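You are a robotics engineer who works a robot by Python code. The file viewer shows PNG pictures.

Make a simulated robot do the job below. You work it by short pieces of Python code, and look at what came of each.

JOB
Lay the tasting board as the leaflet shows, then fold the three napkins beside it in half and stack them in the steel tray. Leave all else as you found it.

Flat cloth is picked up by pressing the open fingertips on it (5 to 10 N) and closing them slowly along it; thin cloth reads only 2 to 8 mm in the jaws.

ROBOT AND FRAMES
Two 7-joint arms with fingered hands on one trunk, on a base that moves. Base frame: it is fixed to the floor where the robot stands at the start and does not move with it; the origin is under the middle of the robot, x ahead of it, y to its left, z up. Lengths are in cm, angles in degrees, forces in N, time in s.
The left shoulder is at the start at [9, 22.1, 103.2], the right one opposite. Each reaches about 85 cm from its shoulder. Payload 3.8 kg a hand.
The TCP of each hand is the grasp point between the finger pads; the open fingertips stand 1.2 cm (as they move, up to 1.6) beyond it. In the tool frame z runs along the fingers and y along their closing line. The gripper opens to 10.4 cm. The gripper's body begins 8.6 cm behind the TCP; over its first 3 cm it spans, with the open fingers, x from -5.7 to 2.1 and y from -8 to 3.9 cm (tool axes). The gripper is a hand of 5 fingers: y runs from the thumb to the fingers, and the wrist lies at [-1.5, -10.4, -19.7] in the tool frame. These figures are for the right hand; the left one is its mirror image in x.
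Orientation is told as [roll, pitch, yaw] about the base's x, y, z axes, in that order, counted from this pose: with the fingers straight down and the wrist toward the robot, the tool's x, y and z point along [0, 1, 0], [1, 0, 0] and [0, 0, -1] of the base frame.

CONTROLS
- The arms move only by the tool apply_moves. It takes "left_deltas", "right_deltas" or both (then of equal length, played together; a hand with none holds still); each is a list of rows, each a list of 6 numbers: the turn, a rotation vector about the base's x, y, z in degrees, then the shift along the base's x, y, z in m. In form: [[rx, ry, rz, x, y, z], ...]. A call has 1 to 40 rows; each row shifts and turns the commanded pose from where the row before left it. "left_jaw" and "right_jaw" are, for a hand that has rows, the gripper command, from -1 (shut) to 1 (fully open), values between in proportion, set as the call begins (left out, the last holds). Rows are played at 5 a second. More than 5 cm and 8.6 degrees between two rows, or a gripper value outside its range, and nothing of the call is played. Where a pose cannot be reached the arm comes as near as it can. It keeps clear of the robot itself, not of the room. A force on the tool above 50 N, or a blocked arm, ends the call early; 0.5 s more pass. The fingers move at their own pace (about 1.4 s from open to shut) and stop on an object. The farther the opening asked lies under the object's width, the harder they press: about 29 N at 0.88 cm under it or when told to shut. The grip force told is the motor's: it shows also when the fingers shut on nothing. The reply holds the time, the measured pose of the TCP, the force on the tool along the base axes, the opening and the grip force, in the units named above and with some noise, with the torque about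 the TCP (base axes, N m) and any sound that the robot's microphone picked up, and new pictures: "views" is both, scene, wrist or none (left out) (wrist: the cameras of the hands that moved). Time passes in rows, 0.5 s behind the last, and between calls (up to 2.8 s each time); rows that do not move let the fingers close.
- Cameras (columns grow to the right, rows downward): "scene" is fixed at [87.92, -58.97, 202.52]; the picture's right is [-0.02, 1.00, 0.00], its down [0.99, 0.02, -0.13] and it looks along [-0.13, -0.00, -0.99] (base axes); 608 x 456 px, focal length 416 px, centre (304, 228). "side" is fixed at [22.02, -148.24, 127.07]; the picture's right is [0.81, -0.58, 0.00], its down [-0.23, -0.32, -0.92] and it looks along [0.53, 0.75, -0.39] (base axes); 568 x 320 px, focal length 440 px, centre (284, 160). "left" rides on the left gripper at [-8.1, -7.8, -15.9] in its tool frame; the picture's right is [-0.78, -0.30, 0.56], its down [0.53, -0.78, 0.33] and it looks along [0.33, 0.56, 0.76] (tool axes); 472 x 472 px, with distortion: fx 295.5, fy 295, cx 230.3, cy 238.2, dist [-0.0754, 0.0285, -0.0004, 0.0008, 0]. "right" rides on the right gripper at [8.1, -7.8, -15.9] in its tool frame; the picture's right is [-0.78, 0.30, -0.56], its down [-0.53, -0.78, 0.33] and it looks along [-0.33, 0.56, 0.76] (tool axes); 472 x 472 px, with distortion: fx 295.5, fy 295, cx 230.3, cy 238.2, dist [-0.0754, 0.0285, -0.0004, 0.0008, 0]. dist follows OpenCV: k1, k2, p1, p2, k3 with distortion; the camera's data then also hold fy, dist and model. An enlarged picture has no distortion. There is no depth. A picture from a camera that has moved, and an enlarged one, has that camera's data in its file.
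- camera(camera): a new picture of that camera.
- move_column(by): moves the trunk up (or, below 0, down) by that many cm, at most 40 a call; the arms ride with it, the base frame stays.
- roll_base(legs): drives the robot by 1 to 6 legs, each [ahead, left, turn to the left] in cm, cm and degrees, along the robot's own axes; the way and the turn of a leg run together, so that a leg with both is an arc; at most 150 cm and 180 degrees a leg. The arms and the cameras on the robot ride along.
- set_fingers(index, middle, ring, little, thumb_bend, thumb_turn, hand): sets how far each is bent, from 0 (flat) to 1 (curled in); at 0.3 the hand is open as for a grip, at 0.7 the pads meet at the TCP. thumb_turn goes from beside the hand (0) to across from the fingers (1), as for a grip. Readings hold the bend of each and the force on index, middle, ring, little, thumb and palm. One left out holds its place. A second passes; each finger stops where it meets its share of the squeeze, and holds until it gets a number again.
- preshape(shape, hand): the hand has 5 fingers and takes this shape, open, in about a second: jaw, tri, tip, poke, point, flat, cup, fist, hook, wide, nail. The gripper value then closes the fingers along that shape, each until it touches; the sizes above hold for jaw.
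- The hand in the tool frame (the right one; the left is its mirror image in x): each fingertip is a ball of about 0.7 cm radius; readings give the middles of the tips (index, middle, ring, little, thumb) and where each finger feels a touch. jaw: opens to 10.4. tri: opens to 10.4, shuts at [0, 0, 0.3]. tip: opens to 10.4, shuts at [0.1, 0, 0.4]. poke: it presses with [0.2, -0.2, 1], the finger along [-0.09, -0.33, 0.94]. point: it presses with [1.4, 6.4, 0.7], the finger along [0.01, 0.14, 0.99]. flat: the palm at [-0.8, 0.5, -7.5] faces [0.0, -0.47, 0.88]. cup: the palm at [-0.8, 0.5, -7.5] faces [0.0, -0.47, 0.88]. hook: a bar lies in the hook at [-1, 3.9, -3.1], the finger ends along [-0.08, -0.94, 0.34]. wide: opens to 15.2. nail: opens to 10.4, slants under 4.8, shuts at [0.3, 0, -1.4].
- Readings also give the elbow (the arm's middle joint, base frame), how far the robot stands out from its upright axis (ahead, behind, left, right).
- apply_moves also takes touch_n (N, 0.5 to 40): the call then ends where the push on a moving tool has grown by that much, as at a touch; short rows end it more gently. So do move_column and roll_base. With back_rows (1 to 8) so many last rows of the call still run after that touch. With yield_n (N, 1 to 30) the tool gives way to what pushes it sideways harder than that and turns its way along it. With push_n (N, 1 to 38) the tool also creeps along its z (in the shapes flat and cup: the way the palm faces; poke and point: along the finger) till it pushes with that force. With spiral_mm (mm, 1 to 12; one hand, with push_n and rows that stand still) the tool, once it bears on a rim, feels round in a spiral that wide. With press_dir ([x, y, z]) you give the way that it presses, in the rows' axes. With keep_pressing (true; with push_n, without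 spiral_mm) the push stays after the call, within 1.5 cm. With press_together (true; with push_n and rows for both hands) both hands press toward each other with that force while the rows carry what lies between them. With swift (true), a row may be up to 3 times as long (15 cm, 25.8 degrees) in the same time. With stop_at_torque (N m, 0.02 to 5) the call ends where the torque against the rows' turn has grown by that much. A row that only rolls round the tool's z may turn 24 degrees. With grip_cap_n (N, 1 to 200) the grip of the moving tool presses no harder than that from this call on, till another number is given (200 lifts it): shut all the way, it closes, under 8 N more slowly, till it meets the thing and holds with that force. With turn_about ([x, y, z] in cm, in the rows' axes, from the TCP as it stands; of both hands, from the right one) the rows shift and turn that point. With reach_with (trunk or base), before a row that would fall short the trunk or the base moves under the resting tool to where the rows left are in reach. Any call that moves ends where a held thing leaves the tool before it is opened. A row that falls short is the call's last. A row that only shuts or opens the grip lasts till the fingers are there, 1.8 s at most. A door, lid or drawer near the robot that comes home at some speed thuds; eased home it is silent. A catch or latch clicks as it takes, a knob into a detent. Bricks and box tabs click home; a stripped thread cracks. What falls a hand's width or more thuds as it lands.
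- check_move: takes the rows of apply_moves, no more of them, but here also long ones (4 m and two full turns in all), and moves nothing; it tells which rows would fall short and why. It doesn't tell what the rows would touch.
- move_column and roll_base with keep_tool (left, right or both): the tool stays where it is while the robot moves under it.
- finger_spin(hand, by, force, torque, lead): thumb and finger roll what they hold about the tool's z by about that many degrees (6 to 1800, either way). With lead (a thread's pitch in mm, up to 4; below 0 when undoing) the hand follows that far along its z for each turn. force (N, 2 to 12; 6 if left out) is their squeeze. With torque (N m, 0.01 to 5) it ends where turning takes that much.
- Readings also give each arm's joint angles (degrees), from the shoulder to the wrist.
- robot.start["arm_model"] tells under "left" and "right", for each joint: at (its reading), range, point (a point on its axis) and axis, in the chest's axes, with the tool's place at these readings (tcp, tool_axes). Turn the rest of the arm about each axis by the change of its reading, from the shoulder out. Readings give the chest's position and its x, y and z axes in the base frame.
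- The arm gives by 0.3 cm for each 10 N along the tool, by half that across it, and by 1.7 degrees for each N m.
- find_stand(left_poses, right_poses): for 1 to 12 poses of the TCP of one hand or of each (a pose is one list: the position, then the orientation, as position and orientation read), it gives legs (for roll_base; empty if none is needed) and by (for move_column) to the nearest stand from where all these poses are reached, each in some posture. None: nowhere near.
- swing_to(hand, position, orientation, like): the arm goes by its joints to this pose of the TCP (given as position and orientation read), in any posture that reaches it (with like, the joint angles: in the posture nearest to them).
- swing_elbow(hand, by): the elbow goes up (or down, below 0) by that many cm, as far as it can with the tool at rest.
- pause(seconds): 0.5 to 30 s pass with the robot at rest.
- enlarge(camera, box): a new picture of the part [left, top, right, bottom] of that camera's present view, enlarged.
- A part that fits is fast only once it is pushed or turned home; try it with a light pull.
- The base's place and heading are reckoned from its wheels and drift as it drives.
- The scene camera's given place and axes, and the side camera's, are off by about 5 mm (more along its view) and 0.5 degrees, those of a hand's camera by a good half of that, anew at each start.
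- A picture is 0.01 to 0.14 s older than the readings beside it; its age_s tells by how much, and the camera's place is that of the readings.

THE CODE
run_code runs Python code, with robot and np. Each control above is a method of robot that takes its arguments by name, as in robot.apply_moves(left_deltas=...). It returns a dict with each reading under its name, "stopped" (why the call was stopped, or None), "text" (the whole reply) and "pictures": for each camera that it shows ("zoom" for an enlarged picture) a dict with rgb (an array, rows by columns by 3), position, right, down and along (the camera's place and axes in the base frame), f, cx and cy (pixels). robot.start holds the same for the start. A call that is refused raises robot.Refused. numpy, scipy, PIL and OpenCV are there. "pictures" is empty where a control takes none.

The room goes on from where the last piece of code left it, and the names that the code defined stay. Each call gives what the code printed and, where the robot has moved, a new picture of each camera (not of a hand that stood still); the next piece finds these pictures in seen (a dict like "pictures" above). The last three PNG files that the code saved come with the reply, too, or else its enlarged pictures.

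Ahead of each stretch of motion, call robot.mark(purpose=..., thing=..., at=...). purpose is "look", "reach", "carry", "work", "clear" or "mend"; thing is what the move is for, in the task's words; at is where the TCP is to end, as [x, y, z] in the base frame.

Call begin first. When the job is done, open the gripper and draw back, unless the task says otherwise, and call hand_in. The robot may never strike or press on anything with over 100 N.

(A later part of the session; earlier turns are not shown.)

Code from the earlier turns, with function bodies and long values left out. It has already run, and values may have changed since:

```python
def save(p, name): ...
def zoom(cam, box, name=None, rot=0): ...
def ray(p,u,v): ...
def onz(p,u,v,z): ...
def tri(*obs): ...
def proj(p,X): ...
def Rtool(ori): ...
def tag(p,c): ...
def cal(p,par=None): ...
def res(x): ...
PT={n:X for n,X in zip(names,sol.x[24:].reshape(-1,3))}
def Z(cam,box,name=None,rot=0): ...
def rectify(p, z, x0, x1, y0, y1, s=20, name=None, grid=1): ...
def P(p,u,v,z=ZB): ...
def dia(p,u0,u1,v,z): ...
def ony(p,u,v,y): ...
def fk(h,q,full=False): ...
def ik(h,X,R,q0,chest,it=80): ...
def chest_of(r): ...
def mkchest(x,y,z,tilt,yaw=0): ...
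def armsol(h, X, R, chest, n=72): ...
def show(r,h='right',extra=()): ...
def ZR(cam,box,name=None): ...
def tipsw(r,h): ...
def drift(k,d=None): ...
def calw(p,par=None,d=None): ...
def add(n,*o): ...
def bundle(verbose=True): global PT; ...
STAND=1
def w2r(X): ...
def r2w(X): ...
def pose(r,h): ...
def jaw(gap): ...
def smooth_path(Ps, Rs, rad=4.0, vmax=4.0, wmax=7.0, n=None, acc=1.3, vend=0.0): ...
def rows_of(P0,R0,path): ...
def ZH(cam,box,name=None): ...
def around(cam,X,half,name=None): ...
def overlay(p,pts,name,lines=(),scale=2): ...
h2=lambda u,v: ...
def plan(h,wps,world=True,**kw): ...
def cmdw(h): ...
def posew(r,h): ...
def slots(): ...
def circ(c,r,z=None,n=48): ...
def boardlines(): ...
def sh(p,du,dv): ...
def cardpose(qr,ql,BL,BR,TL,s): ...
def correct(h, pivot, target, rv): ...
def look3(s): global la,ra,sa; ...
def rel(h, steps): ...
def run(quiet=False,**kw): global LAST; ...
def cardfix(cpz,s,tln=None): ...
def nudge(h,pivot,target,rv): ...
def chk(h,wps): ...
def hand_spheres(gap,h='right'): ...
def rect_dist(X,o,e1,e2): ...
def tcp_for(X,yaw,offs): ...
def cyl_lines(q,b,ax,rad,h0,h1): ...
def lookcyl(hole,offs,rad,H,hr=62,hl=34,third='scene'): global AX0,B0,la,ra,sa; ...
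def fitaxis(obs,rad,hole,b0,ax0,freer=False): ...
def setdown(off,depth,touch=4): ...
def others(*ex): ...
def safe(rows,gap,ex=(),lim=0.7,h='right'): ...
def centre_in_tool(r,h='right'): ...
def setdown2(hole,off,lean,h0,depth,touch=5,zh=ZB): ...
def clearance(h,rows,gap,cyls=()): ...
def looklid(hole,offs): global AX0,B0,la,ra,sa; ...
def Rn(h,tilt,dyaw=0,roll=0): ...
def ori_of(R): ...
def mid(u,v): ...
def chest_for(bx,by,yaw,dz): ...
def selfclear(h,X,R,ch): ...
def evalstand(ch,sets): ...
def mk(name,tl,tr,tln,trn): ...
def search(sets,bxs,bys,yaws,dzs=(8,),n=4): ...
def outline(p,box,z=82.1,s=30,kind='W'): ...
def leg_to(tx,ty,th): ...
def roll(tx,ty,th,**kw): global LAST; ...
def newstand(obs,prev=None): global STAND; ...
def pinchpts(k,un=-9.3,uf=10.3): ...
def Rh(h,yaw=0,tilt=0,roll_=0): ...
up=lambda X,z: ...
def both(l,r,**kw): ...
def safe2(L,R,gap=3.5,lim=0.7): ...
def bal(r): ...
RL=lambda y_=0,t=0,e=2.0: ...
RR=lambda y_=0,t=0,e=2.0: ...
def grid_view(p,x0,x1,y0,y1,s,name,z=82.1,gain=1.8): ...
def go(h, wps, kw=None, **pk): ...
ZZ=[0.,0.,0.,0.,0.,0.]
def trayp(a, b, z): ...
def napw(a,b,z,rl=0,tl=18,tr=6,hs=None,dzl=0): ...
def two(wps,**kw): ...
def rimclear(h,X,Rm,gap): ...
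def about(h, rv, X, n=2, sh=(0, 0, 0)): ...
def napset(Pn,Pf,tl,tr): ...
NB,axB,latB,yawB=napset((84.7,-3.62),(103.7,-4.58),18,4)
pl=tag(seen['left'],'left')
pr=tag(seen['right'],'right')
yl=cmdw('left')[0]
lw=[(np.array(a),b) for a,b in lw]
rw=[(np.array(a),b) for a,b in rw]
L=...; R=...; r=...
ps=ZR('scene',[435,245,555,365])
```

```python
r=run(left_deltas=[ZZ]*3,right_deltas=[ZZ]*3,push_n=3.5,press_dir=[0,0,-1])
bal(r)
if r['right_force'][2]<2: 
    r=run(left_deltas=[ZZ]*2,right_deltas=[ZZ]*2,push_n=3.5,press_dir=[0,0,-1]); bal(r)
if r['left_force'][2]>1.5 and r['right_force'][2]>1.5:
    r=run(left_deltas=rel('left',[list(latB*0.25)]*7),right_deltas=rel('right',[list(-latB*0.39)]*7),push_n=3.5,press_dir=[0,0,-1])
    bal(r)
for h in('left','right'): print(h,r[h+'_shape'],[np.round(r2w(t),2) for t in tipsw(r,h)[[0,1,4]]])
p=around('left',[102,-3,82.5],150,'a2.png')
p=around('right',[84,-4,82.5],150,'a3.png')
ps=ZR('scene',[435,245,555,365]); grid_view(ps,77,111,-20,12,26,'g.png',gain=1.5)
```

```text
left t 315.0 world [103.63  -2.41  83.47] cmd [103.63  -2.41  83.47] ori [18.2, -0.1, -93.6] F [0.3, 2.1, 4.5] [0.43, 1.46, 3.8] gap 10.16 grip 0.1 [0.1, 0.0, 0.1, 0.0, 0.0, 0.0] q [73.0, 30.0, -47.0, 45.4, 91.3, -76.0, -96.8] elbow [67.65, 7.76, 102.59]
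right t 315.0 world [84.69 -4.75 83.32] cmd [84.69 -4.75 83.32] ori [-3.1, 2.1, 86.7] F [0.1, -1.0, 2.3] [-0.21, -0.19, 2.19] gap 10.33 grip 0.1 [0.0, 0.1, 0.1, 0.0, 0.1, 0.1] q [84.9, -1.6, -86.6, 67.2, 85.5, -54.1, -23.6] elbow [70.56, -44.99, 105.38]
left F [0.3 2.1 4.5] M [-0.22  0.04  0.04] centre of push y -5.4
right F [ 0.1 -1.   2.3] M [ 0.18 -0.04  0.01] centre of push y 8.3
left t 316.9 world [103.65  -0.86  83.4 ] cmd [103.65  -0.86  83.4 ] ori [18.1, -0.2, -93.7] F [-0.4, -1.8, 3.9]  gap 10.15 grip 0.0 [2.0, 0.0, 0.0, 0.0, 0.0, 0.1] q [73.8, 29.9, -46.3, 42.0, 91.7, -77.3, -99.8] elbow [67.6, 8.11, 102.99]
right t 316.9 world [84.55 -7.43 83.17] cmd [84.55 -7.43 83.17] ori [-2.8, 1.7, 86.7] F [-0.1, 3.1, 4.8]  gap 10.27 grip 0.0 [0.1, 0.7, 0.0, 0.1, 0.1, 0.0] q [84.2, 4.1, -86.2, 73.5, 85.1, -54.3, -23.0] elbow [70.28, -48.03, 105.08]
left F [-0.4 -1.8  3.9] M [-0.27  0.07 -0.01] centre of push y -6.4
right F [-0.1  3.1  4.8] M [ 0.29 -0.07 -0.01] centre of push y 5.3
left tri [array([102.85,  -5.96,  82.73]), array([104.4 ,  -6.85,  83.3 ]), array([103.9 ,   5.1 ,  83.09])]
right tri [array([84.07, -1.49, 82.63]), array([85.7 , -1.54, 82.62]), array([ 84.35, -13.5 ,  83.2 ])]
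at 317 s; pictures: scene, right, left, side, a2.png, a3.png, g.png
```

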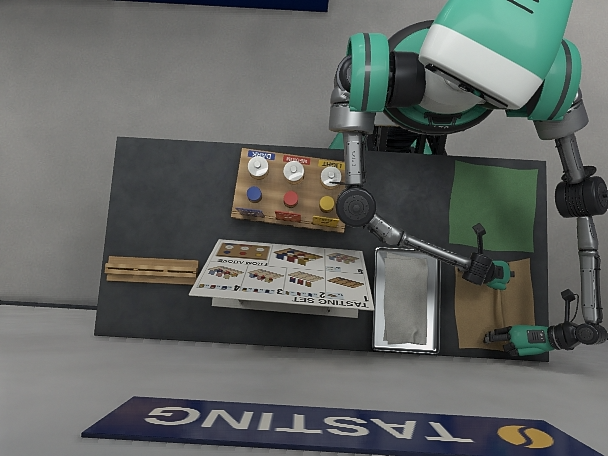

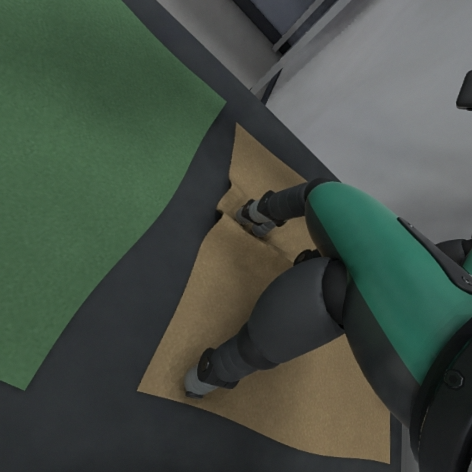

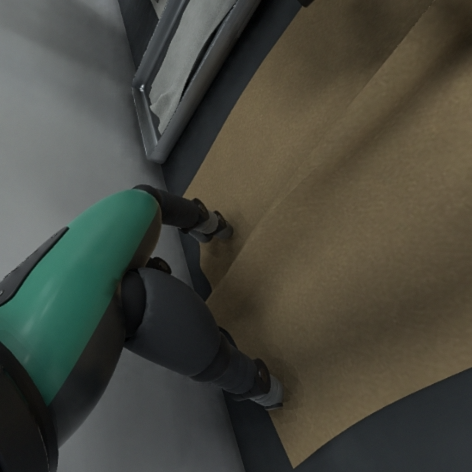

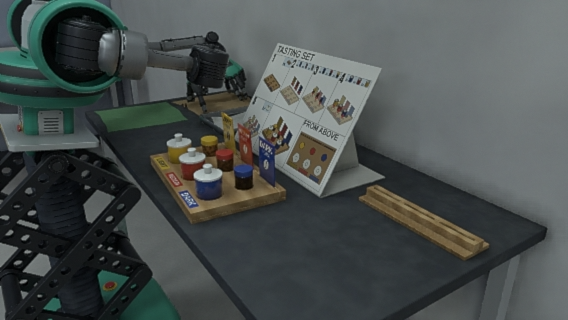

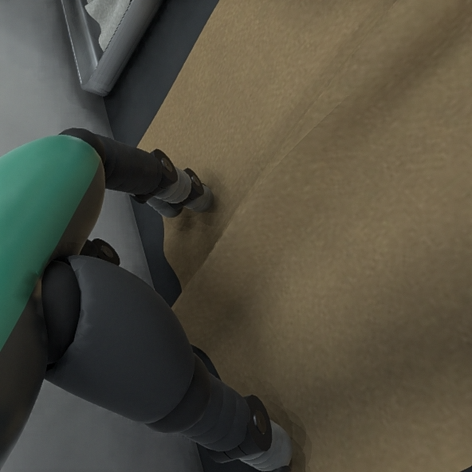

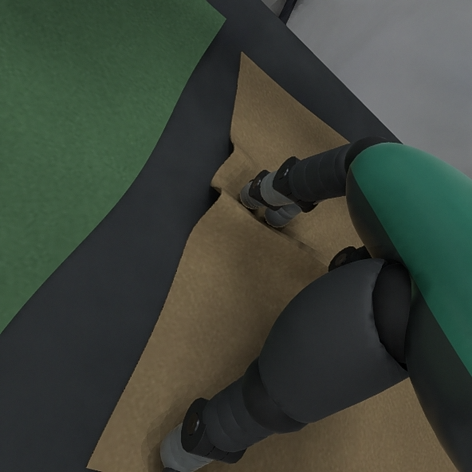

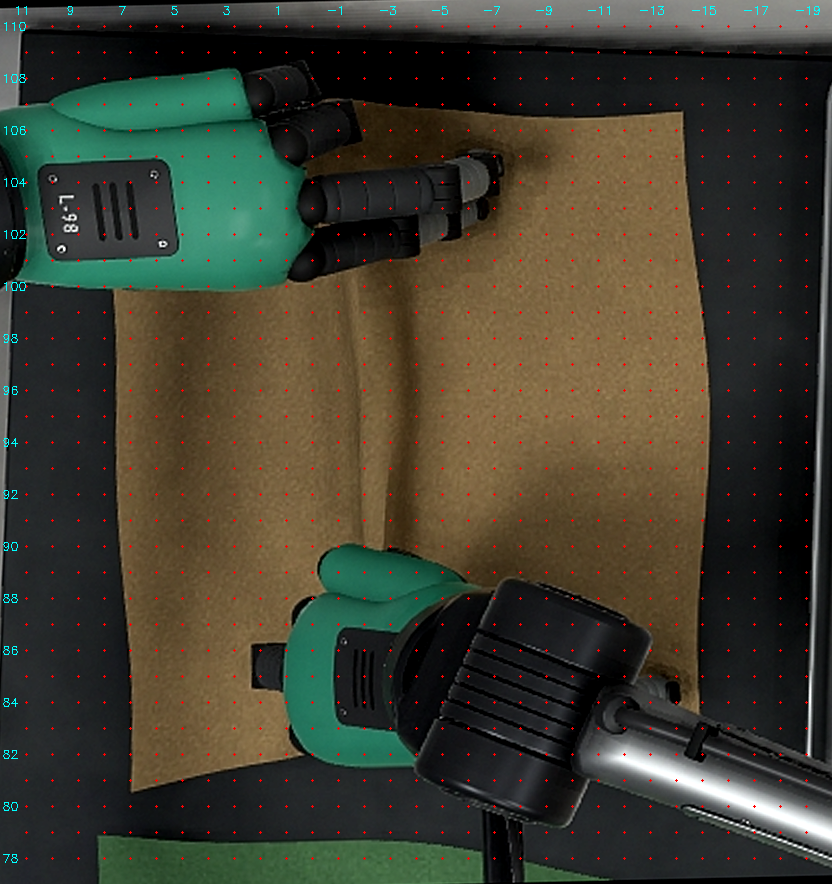

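```python
def go2(wps,kw=None,**pk):
    for i in range(3):
        L,R=two(wps,**pk); r=run(left_deltas=L,right_deltas=R,**(kw or {}))
        if not(r['stopped'] and 'held thing' in r['stopped']): break
        wps=wps[-1:]
    return r
def pp(lp,rp,tl=18,tr=3,yaw=None,rl=0,rr=0):
    yaw=yawB if yaw is None else yaw
    return (np.array(lp,float),Rh('left',yaw,tl,rl)),(np.array(rp,float),Rh('right',yaw,tr,rr))
robot.mark(purpose='reach',thing='brown napkin',at=[103.7,-3.5,83.6])
r=go2([pp([103.65,-0.9,85.6],[84.55,-7.3,85.6])],vmax=1.6,n=2)
r=go2([pp([103.7,-3.5,85.9],[84.6,-3.75,85.9],yaw=-1)],kw=dict(left_jaw=jaw(3.2),right_jaw=jaw(3.2)),n=5)
for h in('left','right'): print(h,r[h+'_shape'],[np.round(r2w(t),2) for t in tipsw(r,h)[[0,1,4]]])
pl=around('left',[103,-3,83],110,'a2.png')
pr=around('right',[84,-4,83],110,'a3.png')
ps=ZR('scene',[435,245,555,365]); grid_view(ps,77,111,-20,12,26,'g.png',gain=1.5)
```

```text
Traceback (most recent call last):
  File "code150", line 11, in <module>
    r=go2([pp([103.65,-0.9,85.6],[84.55,-7.3,85.6])],vmax=1.6,n=2)
  File "code150", line 3, in go2
    L,R=two(wps,**pk); r=run(left_deltas=L,right_deltas=R,**(kw or {}))
        ~~~^^^^^^^^^^
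  File "code121", line 6, in two
    return both([w[0] for w in wps],[w[1] for w in wps],**kw)
  File "code86", line 10, in both
    return plan('left',l,n=n,**kw),plan('right',r,n=n,**kw)
           ~~~~^^^^^^^^^^^^^^^^^^^
TypeError: plan() got multiple values for keyword argument 'n'
at 317 s; pictures: none, as the robot has not moved
```

```python
def both(l,r,**kw):
    n0=kw.pop('n',0)
    a=plan('left',l,**kw); b=plan('right',r,**kw); n=n0 or max(len(a),len(b))
    return plan('left',l,n=n,**kw),plan('right',r,n=n,**kw)
r=go2([pp([103.65,-0.9,85.6],[84.55,-7.3,85.6])],n=2)
r=go2([pp([103.7,-3.5,85.9],[84.6,-3.75,85.9],yaw=-1)],kw=dict(left_jaw=jaw(3.2),right_jaw=jaw(3.2)),n=5)
for h in('left','right'): print(h,r[h+'_shape'],[np.round(r2w(t),2) for t in tipsw(r,h)[[0,1,4]]])
pl=around('left',[103,-3,83],110,'a2.png')
pr=around('right',[84,-4,83],110,'a3.png')
ps=ZR('scene',[435,245,555,365]); grid_view(ps,77,111,-20,12,26,'g.png',gain=1.5)
```

```text
left t 318.5 world [103.78  -0.86  85.29] cmd [103.65  -0.9   85.6 ] ori [18.0, 0.1, -93.7] F [-0.1, -0.5, -0.2]  gap 10.21 grip 0.0 [0.0, 0.0, 0.0, 0.0, 0.1, 0.0] q [74.9, 31.0, -46.0, 44.7, 91.0, -78.7, -97.1] elbow [67.82, 8.82, 103.69]
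right t 318.5 world [84.49 -7.34 85.47] cmd [84.55 -7.3  85.6 ] ori [-2.8, 0.6, 86.8] F [0.5, -0.1, 0.3]  gap 10.39 grip 0.1 [0.2, 0.0, 0.1, 0.0, 0.1, 0.1] q [85.4, 5.1, -84.4, 75.7, 85.6, -55.4, -22.0] elbow [70.6, -48.69, 105.68]
left t 320.6 world [103.85  -3.51  85.63] cmd [103.7  -3.5  85.9] ori [18.1, -0.2, -91.9] F [0.0, -0.2, -0.4]  gap 3.04 grip 0.1 [0.1, 0.0, 0.0, 0.1, 0.0, 0.0] q [73.4, 30.6, -46.2, 49.6, 89.5, -76.1, -91.1] elbow [67.6, 8.4, 103.28]
right t 320.6 world [84.45 -3.88 85.81] cmd [84.6  -3.75 85.9 ] ori [-2.6, 0.2, 88.4] F [0.8, -0.7, 0.1]  gap 2.88 grip 0.1 [0.1, 0.0, 0.0, 0.1, 0.0, 0.1] q [86.7, -2.2, -85.7, 67.1, 89.1, -54.4, -25.6] elbow [70.6, -44.94, 106.67]
left tri [array([103.06,  -5.87,  85.  ]), array([104.76,  -5.8 ,  85.51]), array([104.04,  -1.13,  85.33])]
right tri [array([83.61, -1.69, 85.35]), array([85.35, -1.74, 85.45]), array([84.41, -5.93, 85.51])]
at 321 s; pictures: scene, right, left, side, a2.png, a3.png, g.png
```

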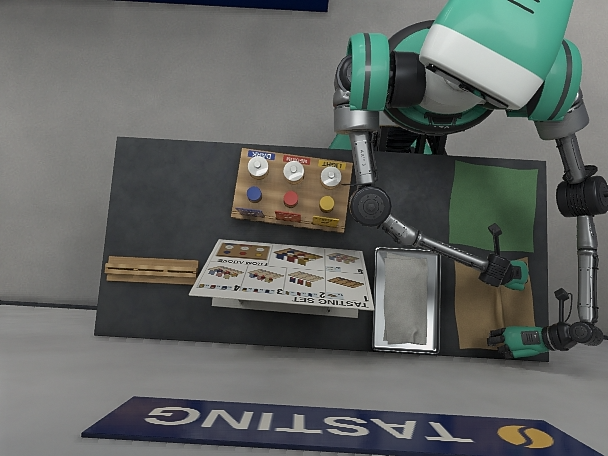

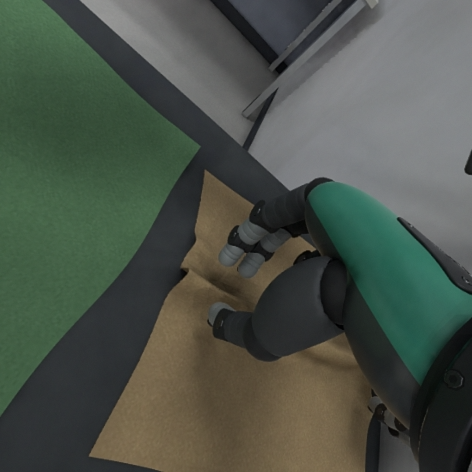

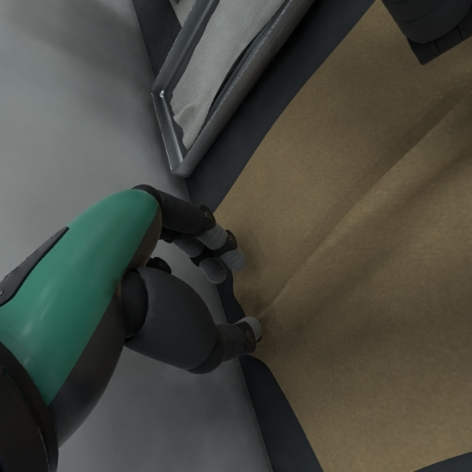

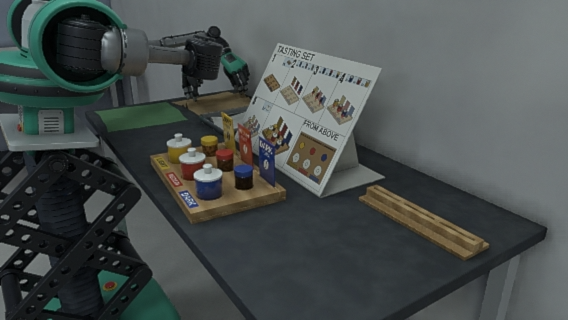

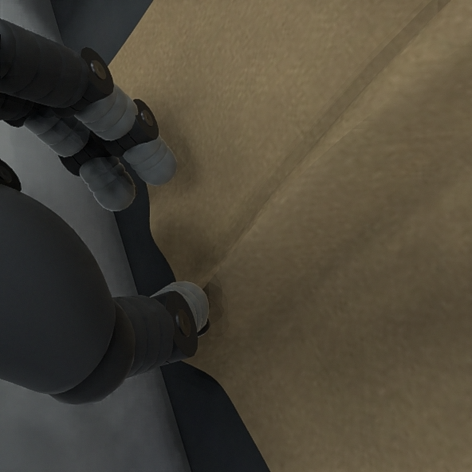

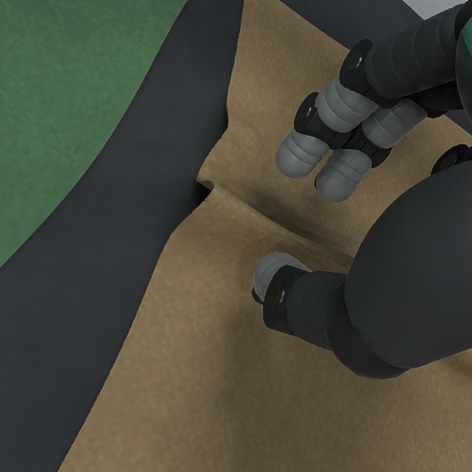

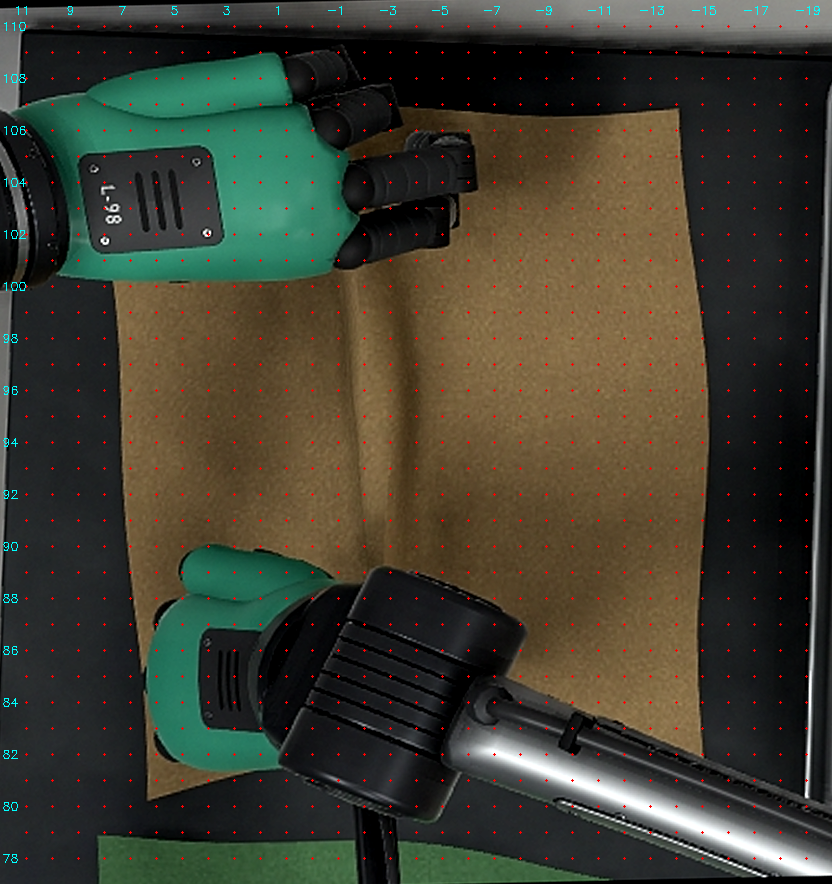

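```python
C=np.array(calw(ps)['position'])
def scene_true(x,y,z): 
    A=np.array([x,y,82.1]); return C+(A-C)*(C[2]-z)/(C[2]-82.1)
for z in(83.0,83.5,84.0,84.5,85.0):
    print(z,'left',[np.round(onz(calw(pl),u,v,z)[:2],1) for u,v in((205,285),(300,160),(430,15))],'scene',[np.round(scene_true(x,y,z)[:2],1) for x,y in((100,-1.5),(96,-1.8),(92,-2.3))],'right',[np.round(onz(calw(pr),u,v,z)[:2],1) for u,v in((212,183),(280,228),(350,264))])
print('near edge',[np.round(onz(calw(pr),u,v,82.15)[:2],1) for u,v in((243,0),(228,100),(226,128),(197,178),(170,238),(60,470))])
print('far edge',[np.round(onz(calw(pl),u,v,82.15)[:2],1) for u,v in((148,225),(175,280),(168,362),(215,378),(270,470))])
grid_view(pl,96,109,-12,6,44,'g2.png',z=82.15,gain=2.2)
grid_view(pr,79,91,-12,6,44,'g3.png',z=82.15,gain=2.2)
```

```text
83.0 left [array([105. ,  -2.2]), array([99.6, -3.5]), array([94.3, -4.2])] scene [array([99.9, -1.9]), array([95.9, -2.2]), array([92. , -2.7])] right [array([82.3, -3. ]), array([85.4, -3.1]), array([88.8, -2.9])]
83.5 left [array([104.5,  -2. ]), array([99.4, -3.2]), array([94.3, -4. ])] scene [array([99.9, -2.2]), array([95.9, -2.5]), array([92., -3.])] right [array([82.2, -3.3]), array([85.1, -3.3]), array([88.4, -3.1])]
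84.0 left [array([104.1,  -1.7]), array([99.1, -2.9]), array([94.2, -3.7])] scene [array([99.8, -2.4]), array([95.9, -2.7]), array([91.9, -3.2])] right [array([82. , -3.5]), array([84.9, -3.6]), array([88.1, -3.3])]
84.5 left [array([103.6,  -1.5]), array([98.8, -2.7]), array([94.1, -3.4])] scene [array([99.8, -2.6]), array([95.8, -2.9]), array([91.9, -3.4])] right [array([81.8, -3.7]), array([84.6, -3.8]), array([87.7, -3.6])]
85.0 left [array([103.2,  -1.3]), array([98.6, -2.4]), array([94. , -3.1])] scene [array([99.7, -2.9]), array([95.8, -3.2]), array([91.9, -3.7])] right [array([81.6, -4. ]), array([84.3, -4.1]), array([87.3, -3.8])]
near edge [array([80.6,  5.2]), array([81.9,  0.7]), array([82.3, -0.4]), array([82.1, -2.7]), array([82.1, -5.1]), array([ 82. , -12.1])]
far edge [array([107.4,  -6. ]), array([107. ,  -3.4]), array([108.8,  -1.1]), array([106.8,   0.2]), array([106. ,   3.3])]
at 321 s; pictures: g2.png, g3.png
```

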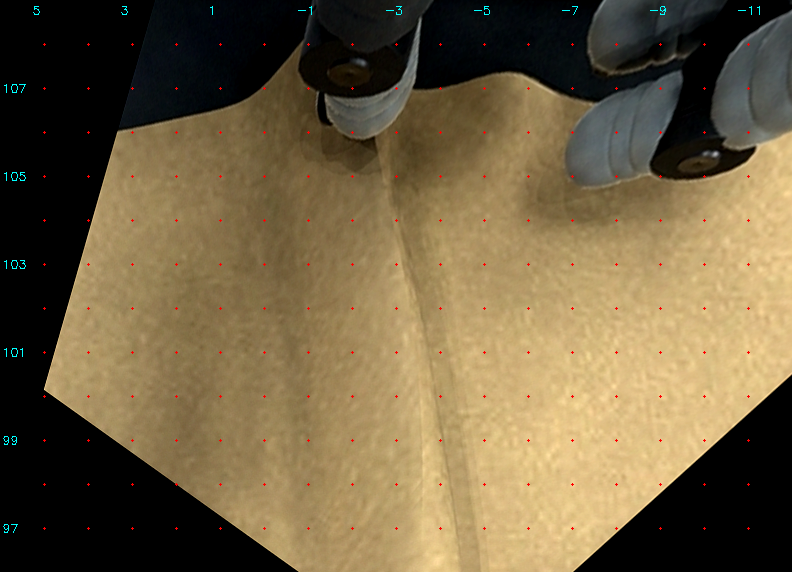

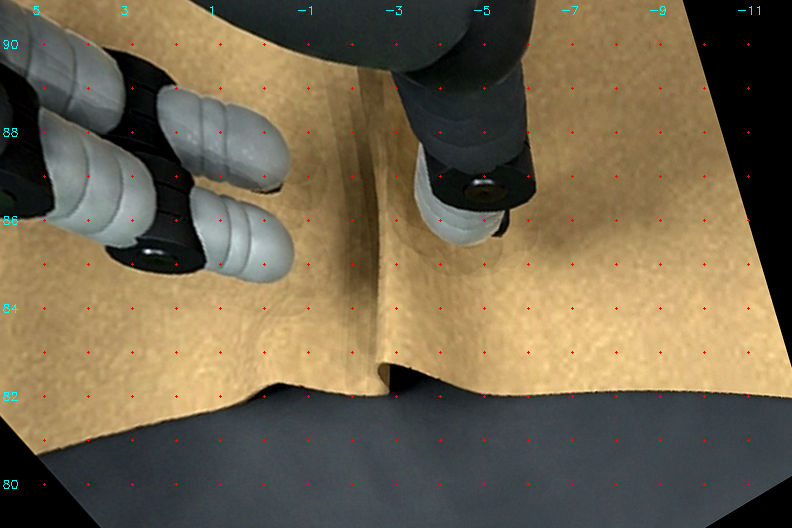

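```python
robot.mark(purpose='work',thing='brown napkin',at=[103.6,-3.2,83.5])
r=go2([pp([103.6,-2.7,85.0],[84.8,-3.7,85.0],yaw=-1,rl=-1),pp([103.55,-3.15,83.7],[84.8,-3.7,83.55],yaw=-1,rl=-2)],vmax=1.0)
bal(r)
for h in('left','right'): print(h,r[h+'_shape'],[np.round(r2w(t),2) for t in tipsw(r,h)[[0,1,4]]])
pl=around('left',[103,-3,83],90,'a2.png')
pr=around('right',[84,-4,83],90,'a3.png')
```

```text
left t 321.7 world [103.63  -3.07  83.6 ] cmd [103.55  -3.15  83.7 ] ori [18.0, -2.0, -91.8] F [0.7, 0.5, -0.1]  gap 3.03 grip 0.1 [0.2, 0.0, 0.1, 0.0, 0.0, 0.0] q [71.3, 30.0, -44.9, 47.1, 90.8, -74.9, -94.7] elbow [67.31, 8.06, 102.18]
right t 321.7 world [84.81 -4.   83.49] cmd [84.8  -3.7  83.55] ori [-2.6, 0.2, 88.3] F [-0.8, -0.9, 0.2]  gap 3.07 grip 0.0 [0.0, 0.0, 0.0, 0.1, 0.0, 0.0] q [84.4, -2.5, -86.3, 65.2, 88.3, -52.9, -27.6] elbow [70.19, -44.82, 105.35]
left F [ 0.7  0.5 -0.1] M [0.02 0.   0.02] centre of push y 1.4
right F [-0.8 -0.9  0.2] M [ 0.01  0.03 -0.02] centre of push y 2.0
left tri [array([102.83,  -5.45,  83.05]), array([104.54,  -5.36,  83.55]), array([103.81,  -0.69,  83.23])]
right tri [array([83.95, -1.67, 83.01]), array([85.72, -1.68, 83.14]), array([84.84, -6.41, 83.15])]
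at 322 s; pictures: scene, right, left, side, a2.png, a3.png
```

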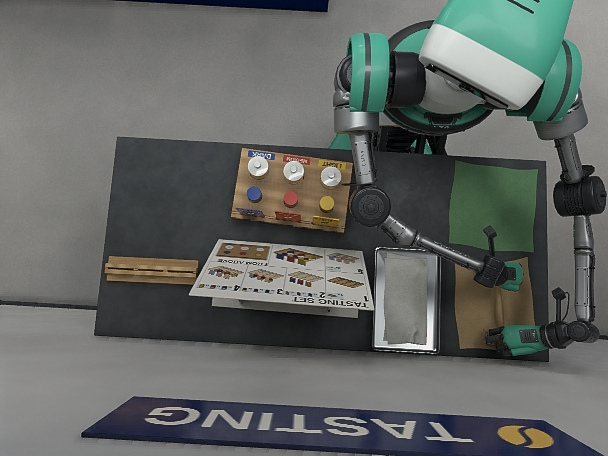

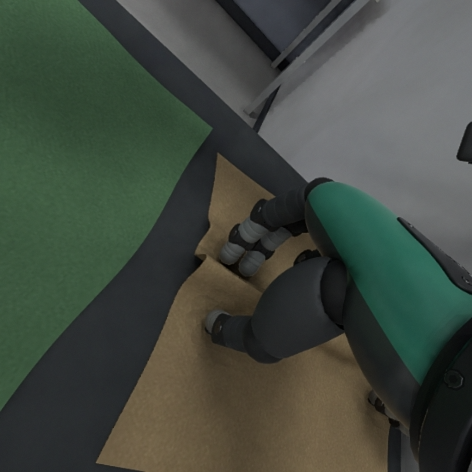

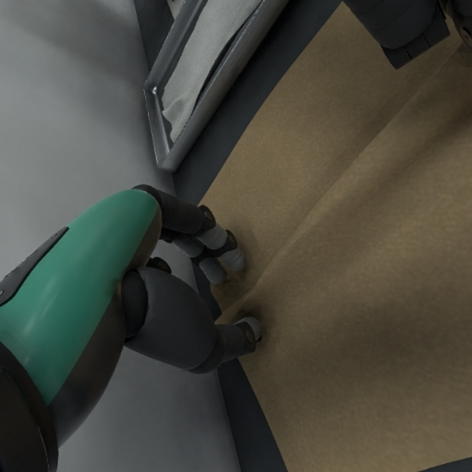

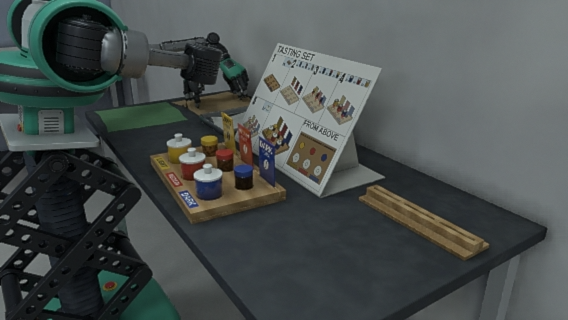

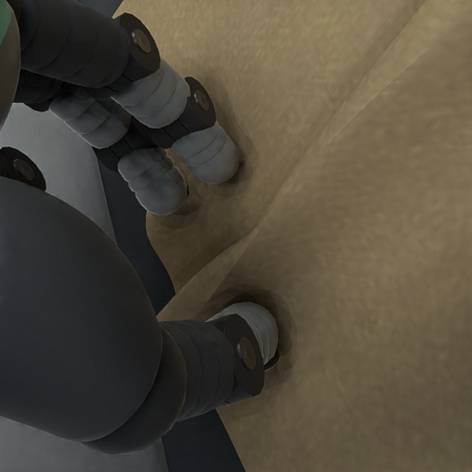

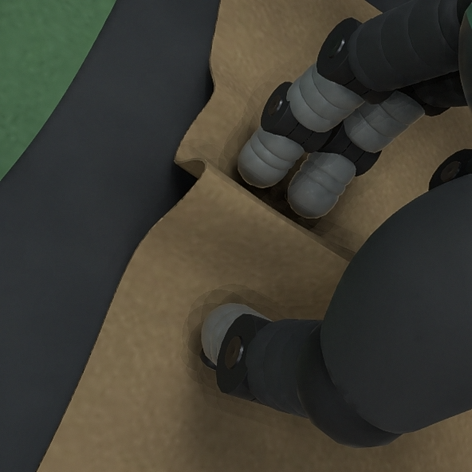

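```python
r=run(left_deltas=rel('left',[[0,-0.1,-0.2],[0,0,-0.1]]),right_deltas=rel('right',[[0,0.15,-0.1],[0,0.1,-0.05]]))
bal(r)
r=run(left_deltas=[ZZ]*4,right_deltas=[ZZ]*4,left_jaw=-1,right_jaw=-1,grip_cap_n=15)
bal(r)
for h in('left','right'): print(h,r[h+'_fingertips'])
pl=around('left',[103,-3,83],90,'a2.png')
pr=around('right',[84,-4,83],90,'a3.png')
ps=ZR('scene',[435,245,555,365]); grid_view(ps,77,111,-20,12,26,'g.png',gain=1.5)
```

```text
left t 323.1 world [103.63  -3.26  83.42] cmd [103.55  -3.25  83.4 ] ori [18.2, -2.0, -91.9] F [0.7, 1.3, 2.9]  gap 2.98 grip 0.1 [3.1, 0.1, 0.0, 0.1, 0.1, 0.0] q [71.3, 29.9, -44.8, 46.9, 90.9, -74.9, -94.9] elbow [67.15, 8.07, 101.9]
right t 323.1 world [84.74 -3.67 83.42] cmd [84.8  -3.45 83.4 ] ori [-2.6, 0.2, 88.3] F [-0.6, 0.3, -0.1]  gap 3.07 grip 0.0 [0.0, 0.0, 0.0, 0.0, 0.1, 0.1] q [84.2, -3.4, -86.3, 64.0, 88.3, -52.9, -27.9] elbow [70.13, -44.32, 105.5]
left F [0.7 1.3 2.9] M [-0.04  0.04 -0.02] centre of push y -1.9
right F [-0.6  0.3 -0.1] M [-0.02  0.01 -0.03] centre of push y -2.3
left t 324.6 world [103.58  -3.38  83.49] cmd [103.55  -3.25  83.4 ] ori [18.1, -2.3, -92.0] F [-0.1, -1.6, 3.5] [0.06, -1.68, 3.88] gap 0.28 grip 0.0 [3.6, 0.0, 0.0, 0.0, 0.0, 0.1] q [71.3, 29.8, -44.8, 47.0, 91.0, -74.8, -94.8] elbow [67.15, 8.07, 101.9]
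right t 324.6 world [84.78 -3.72 83.32] cmd [84.8  -3.45 83.4 ] ori [-2.6, 0.1, 88.3] F [0.9, -0.5, 2.5] [-0.06, 0.2, 0.11] gap 0.0 grip 3.5 [0.1, 0.0, 0.0, 0.0, 0.0, 0.0] q [84.3, -3.4, -86.2, 64.1, 88.4, -52.9, -27.9] elbow [70.13, -44.32, 105.5]
left F [-0.1 -1.6  3.5] M [-0.06  0.04  0.  ] centre of push y -1.2
right F [ 0.9 -0.5  2.5] M [ 0.03  0.04 -0.01] centre of push y 1.4
left [[-0.86, 0.98, 0.33], [0.9, 0.71, 0.35], [2.47, -0.68, -5.46], [3.63, -0.74, -6.23], [-0.11, -0.77, 0.31]]
right [[0.99, 0.25, 0.39], [-0.88, 0.59, 0.51], [-2.57, -0.73, -5.43], [-3.56, -0.78, -6.19], [0.0, -0.81, 0.47]]
at 326 s; pictures: scene, right, left, side, a2.png, a3.png, g.png
```

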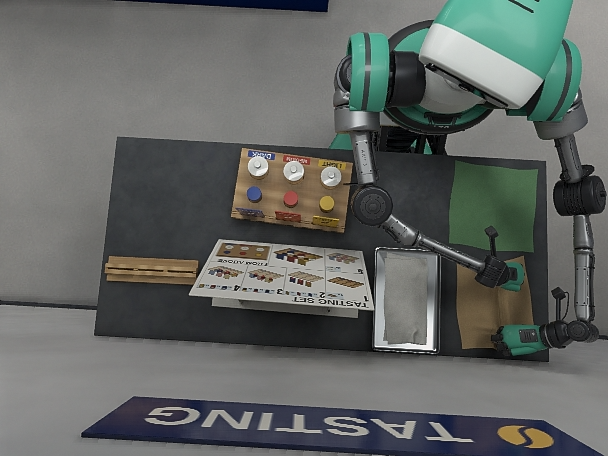

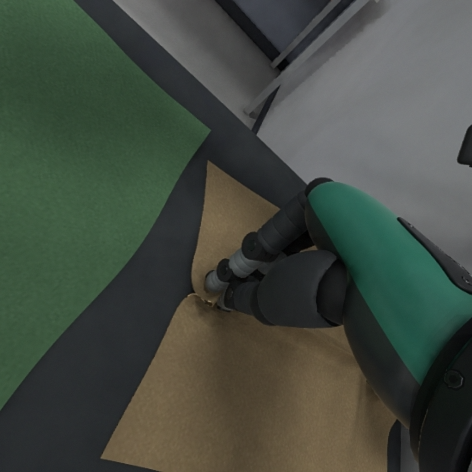

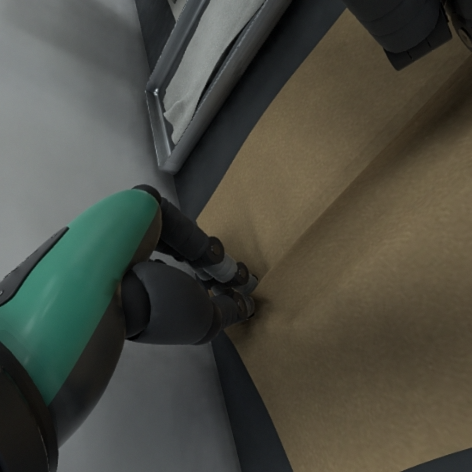

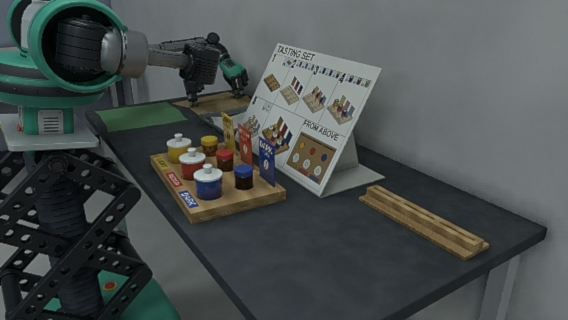

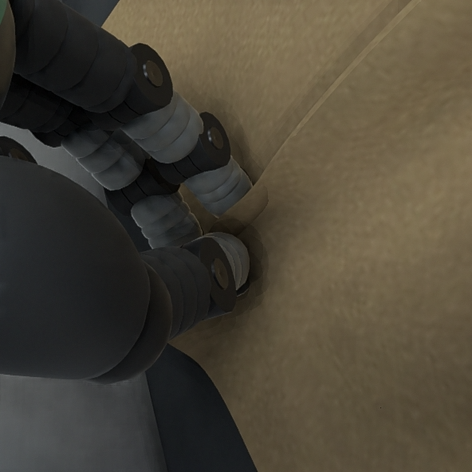

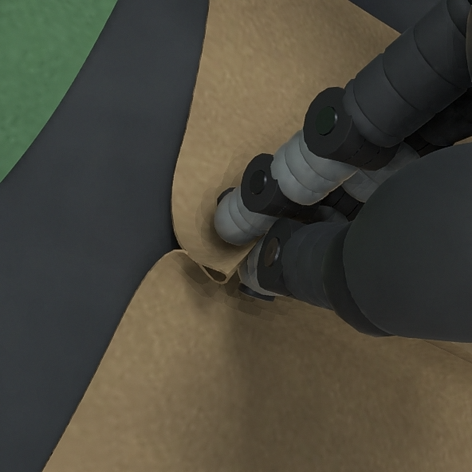

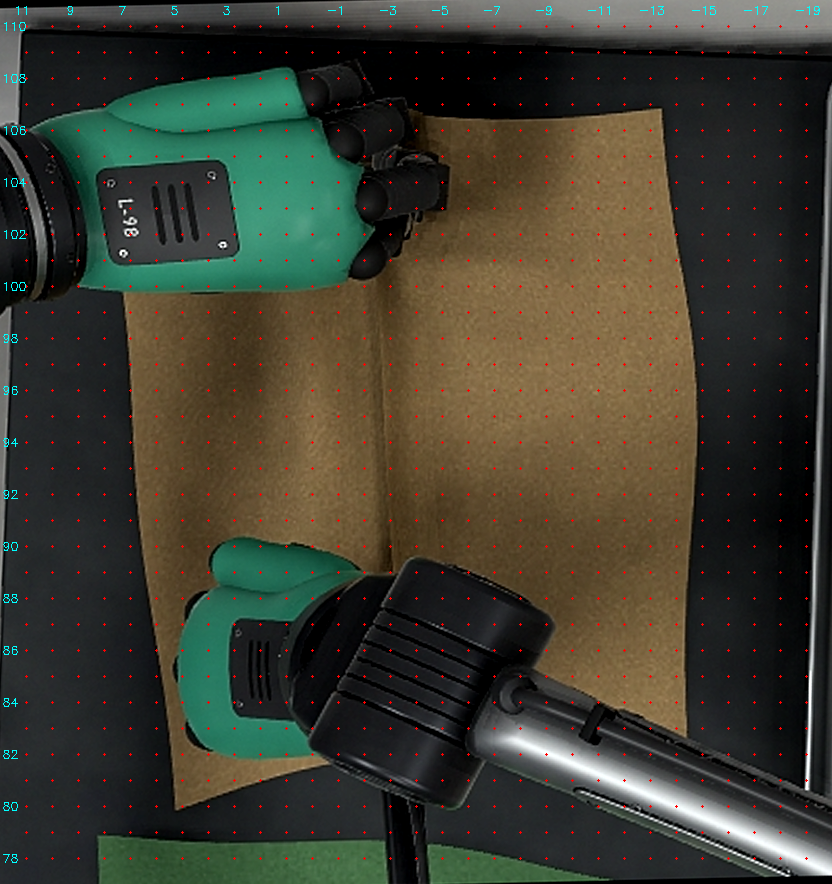

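```python
r=run(left_deltas=rel('left',[[0,0,0.12],[0,0,0.1]])+[ZZ]*2,right_deltas=rel('right',[[0,0,0.05],[0,0,0.05]])+[ZZ]*2)
bal(r)
for h in('left','right'): print(h,r[h+'_fingertips'])
pl=around('left',[103,-3,83],70,'a2.png')
pr=around('right',[84,-4,83],70,'a3.png')
```

```text
left t 327.0 world [103.53  -3.28  83.52] cmd [103.55  -3.25  83.62] ori [18.2, -2.0, -91.8] F [-2.7, -0.6, 4.7] [-2.88, -0.77, 4.18] gap 0.0 grip 14.8 [0.0, 0.0, 0.1, 0.1, 0.0, 0.1] q [71.1, 30.2, -44.8, 47.6, 90.8, -74.9, -94.5] elbow [67.07, 8.14, 102.24]
right t 327.0 world [84.76 -3.76 83.37] cmd [84.8  -3.45 83.5 ] ori [-2.6, 0.2, 88.5] F [3.9, 1.2, 1.9] [2.86, 0.13, 1.65] gap 0.0 grip 15.1 [0.0, 0.0, 0.0, 0.0, 0.0, 0.0] q [84.3, -3.3, -86.2, 64.3, 88.3, -53.0, -27.8] elbow [70.27, -44.31, 105.5]
left F [-2.7 -0.6  4.7] M [0.03 0.04 0.04] centre of push y 0.8
right F [3.9 1.2 1.9] M [-0.01  0.    0.02] centre of push y -1.2
left [[-1.15, 0.12, 0.37], [0.72, 0.09, 0.35], [2.53, -0.35, -6.55], [3.71, -0.56, -7.0], [-0.08, -0.7, 0.38]]
right [[1.12, -0.14, 0.33], [-0.98, 0.42, 0.52], [-2.48, -0.39, -6.5], [-3.68, -0.48, -7.0], [-0.19, -0.64, 0.43]]
at 327 s; pictures: scene, side, a2.png, a3.png
```

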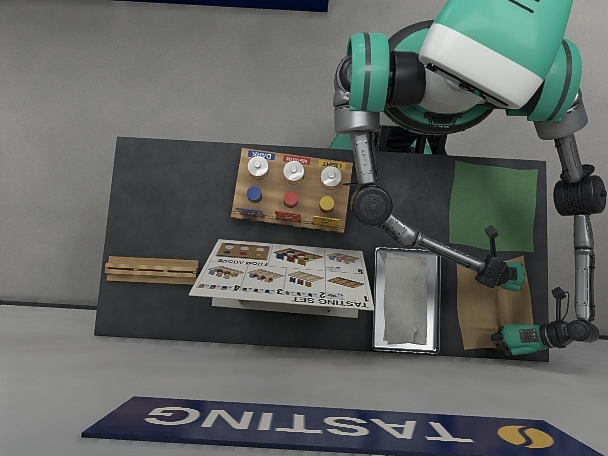

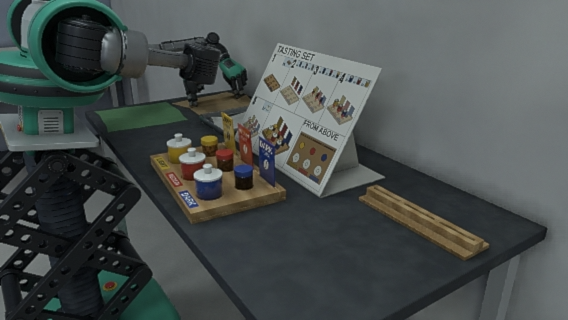

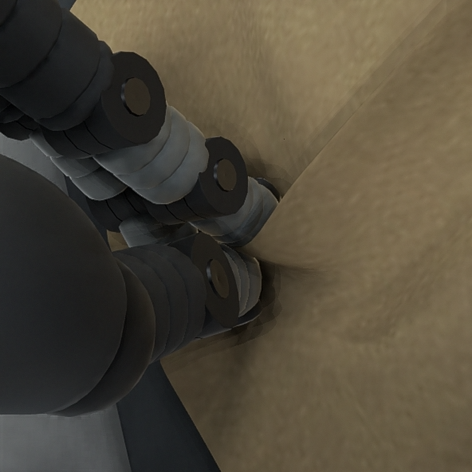

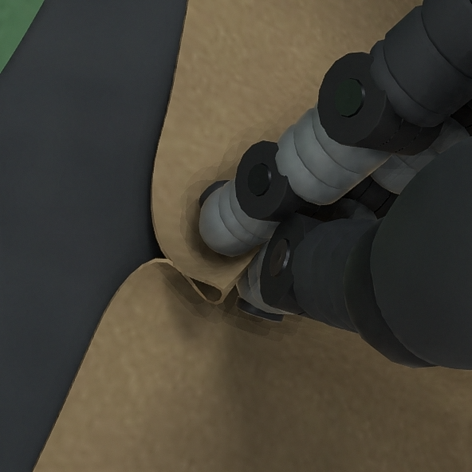

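```python
robot.mark(purpose='work',thing='brown napkin',at=[102.9,-5,97.5])
r=go2([pp([103.25,-3.3,85.2],[84.95,-3.5,85.1],yaw=-1,rl=-1),pp([103.0,-3.8,92],[84.6,-3.6,91.9],yaw=-1.5,tr=4),pp([102.7,-6.0,97.5],[84.3,-5.4,97.4],yaw=-1.9,tr=5)],vmax=2.0)
pl=around('left',[98,-6,90],200,'a2.png')
pr=around('right',[88,-5.5,88],200,'a3.png')
around('side',[93,-5.5,91],50,'a1.png')
```

```text
left t 329.3 world [102.92  -5.83  97.18] cmd [102.7  -6.   97.5] ori [18.0, -0.1, -92.7] F [-1.3, -0.3, 0.1]  gap 0.0 grip 6.9 [0.1, 0.0, 0.0, 0.0, 0.0, 0.0] q [82.6, 32.1, -46.1, 57.8, 90.2, -84.6, -79.4] elbow [68.6, 8.84, 107.02]
right t 329.3 world [84.27 -5.73 97.25] cmd [84.3 -5.4 97.4] ori [-4.5, 0.3, 88.0] F [2.8, 0.1, 2.6]  gap 0.0 grip 14.6 [0.1, 0.1, 0.0, 0.0, 0.0, 0.1] q [98.2, 2.4, -80.7, 75.2, 93.3, -62.3, -19.2] elbow [70.94, -47.25, 112.79]
at 330 s; pictures: scene, right, left, side, a2.png, a3.png, a1.png
```

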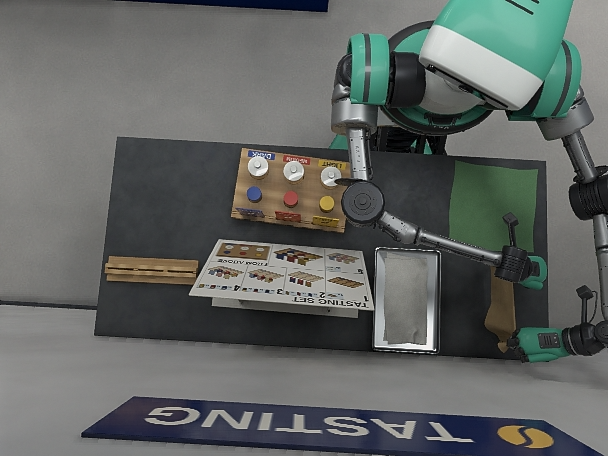

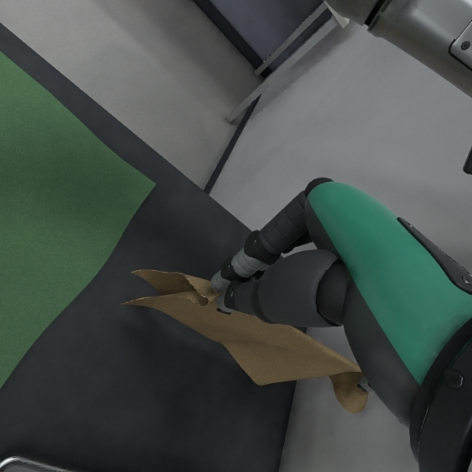

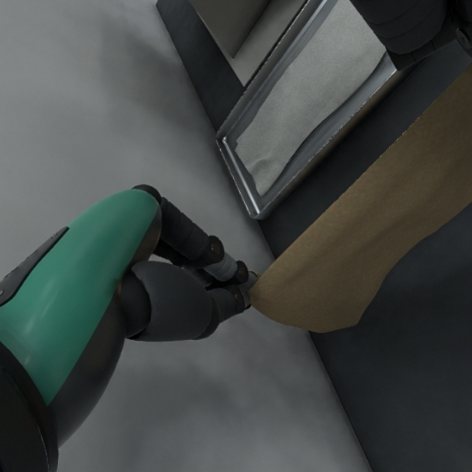

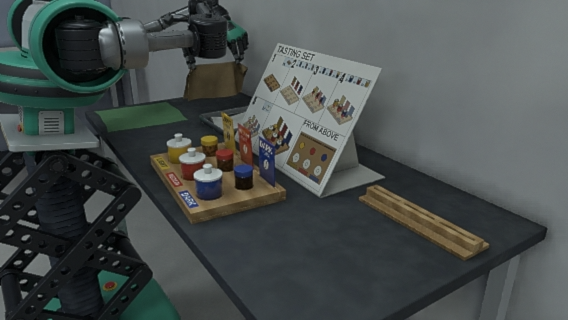

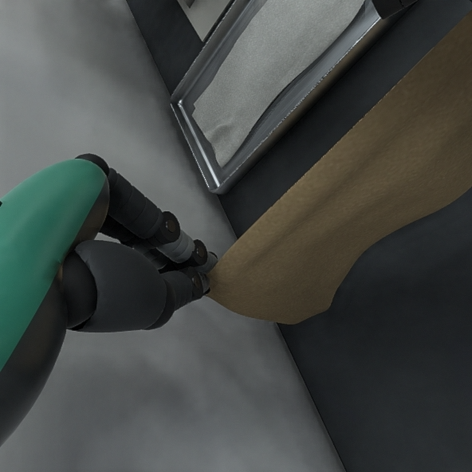

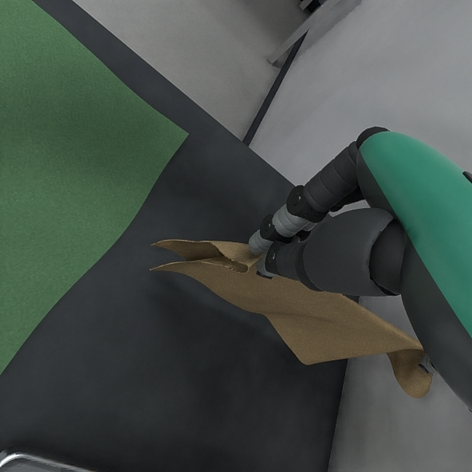

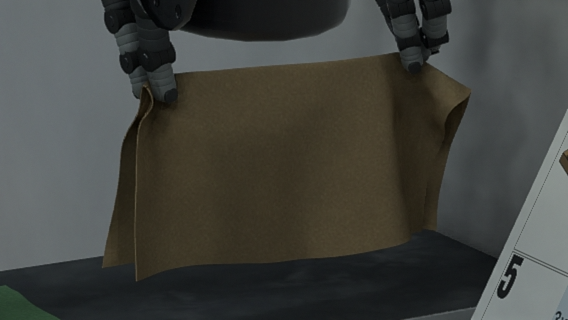

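```python
for h in('left','right'): print(h,r[h+'_fingertips'],r[h+'_bend'])
pl=around('left',[103,-6,96.5],50,'a2.png')
around('side',[104,-5.8,93],22,'a1.png')
ZR('scene',[465,300,545,370],'a3.png')
```

```text
left [[-1.07, 0.42, 0.47], [1.02, -0.39, 0.19], [2.53, -0.35, -6.55], [3.71, -0.56, -7.0], [-0.12, -0.23, 0.31]] [0.66, 0.73, 1.0, 1.0, 0.7, 1.0]
right [[1.18, -0.01, 0.29], [-0.59, 0.52, 0.54], [-2.48, -0.39, -6.5], [-3.68, -0.48, -7.0], [-0.12, -0.65, 0.57]] [0.7, 0.7, 1.0, 1.0, 0.7, 1.0]
at 331 s; pictures: a2.png, a1.png, a3.png
```

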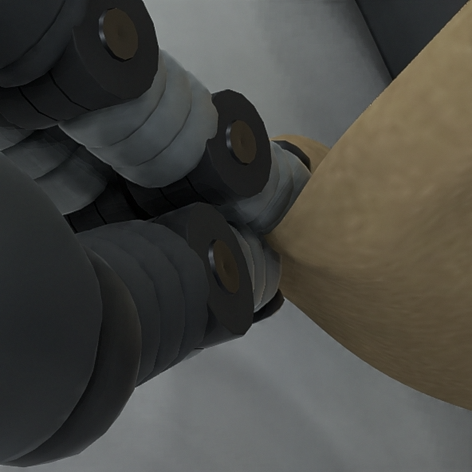

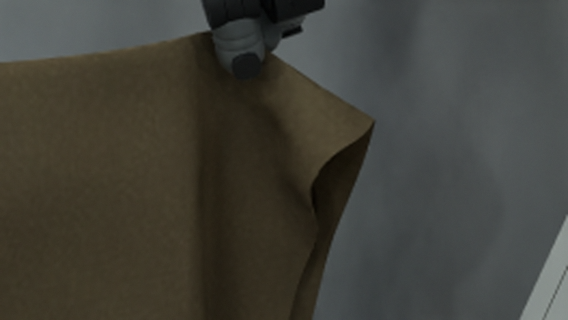

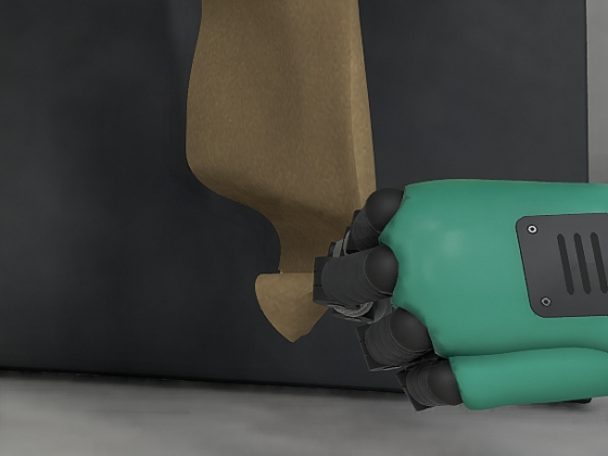

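```python
HS=9.1
wp=[napw(-0.8,16,95.2,tr=7,tl=20),napw(-0.8,8,93.3,tr=9,tl=20),napw(-0.8,1.5,91.2,tr=10,tl=20,rl=3)]
we=[napw(-0.8,-3.0,87.0,tr=10,tl=20,rl=6),napw(-0.8,-4.8,84.7,tr=10,tl=20,rl=8)]
L,R=two(wp+we,vmax=1.8); print(safe2(L,R,gap=2.2))
for g in(0,2.2): print(g,'L',rimclear('left',*we[1][0],g),'R',rimclear('right',*we[1][1],g))
```

```text
19 L {'wall': (2.5, 0, 11)} R {'leaflet': (1.1, 18, 22)} ['every row is in reach']
True
0 L (1.35, 1, 'floor', 1.23) R (2.13, 16, 'floor', 1.55)
2.2 L (0.55, 1, 'floor', 1.07) R (1.39, 16, 'floor', 1.41)
at 331 s; pictures: scene, side
```

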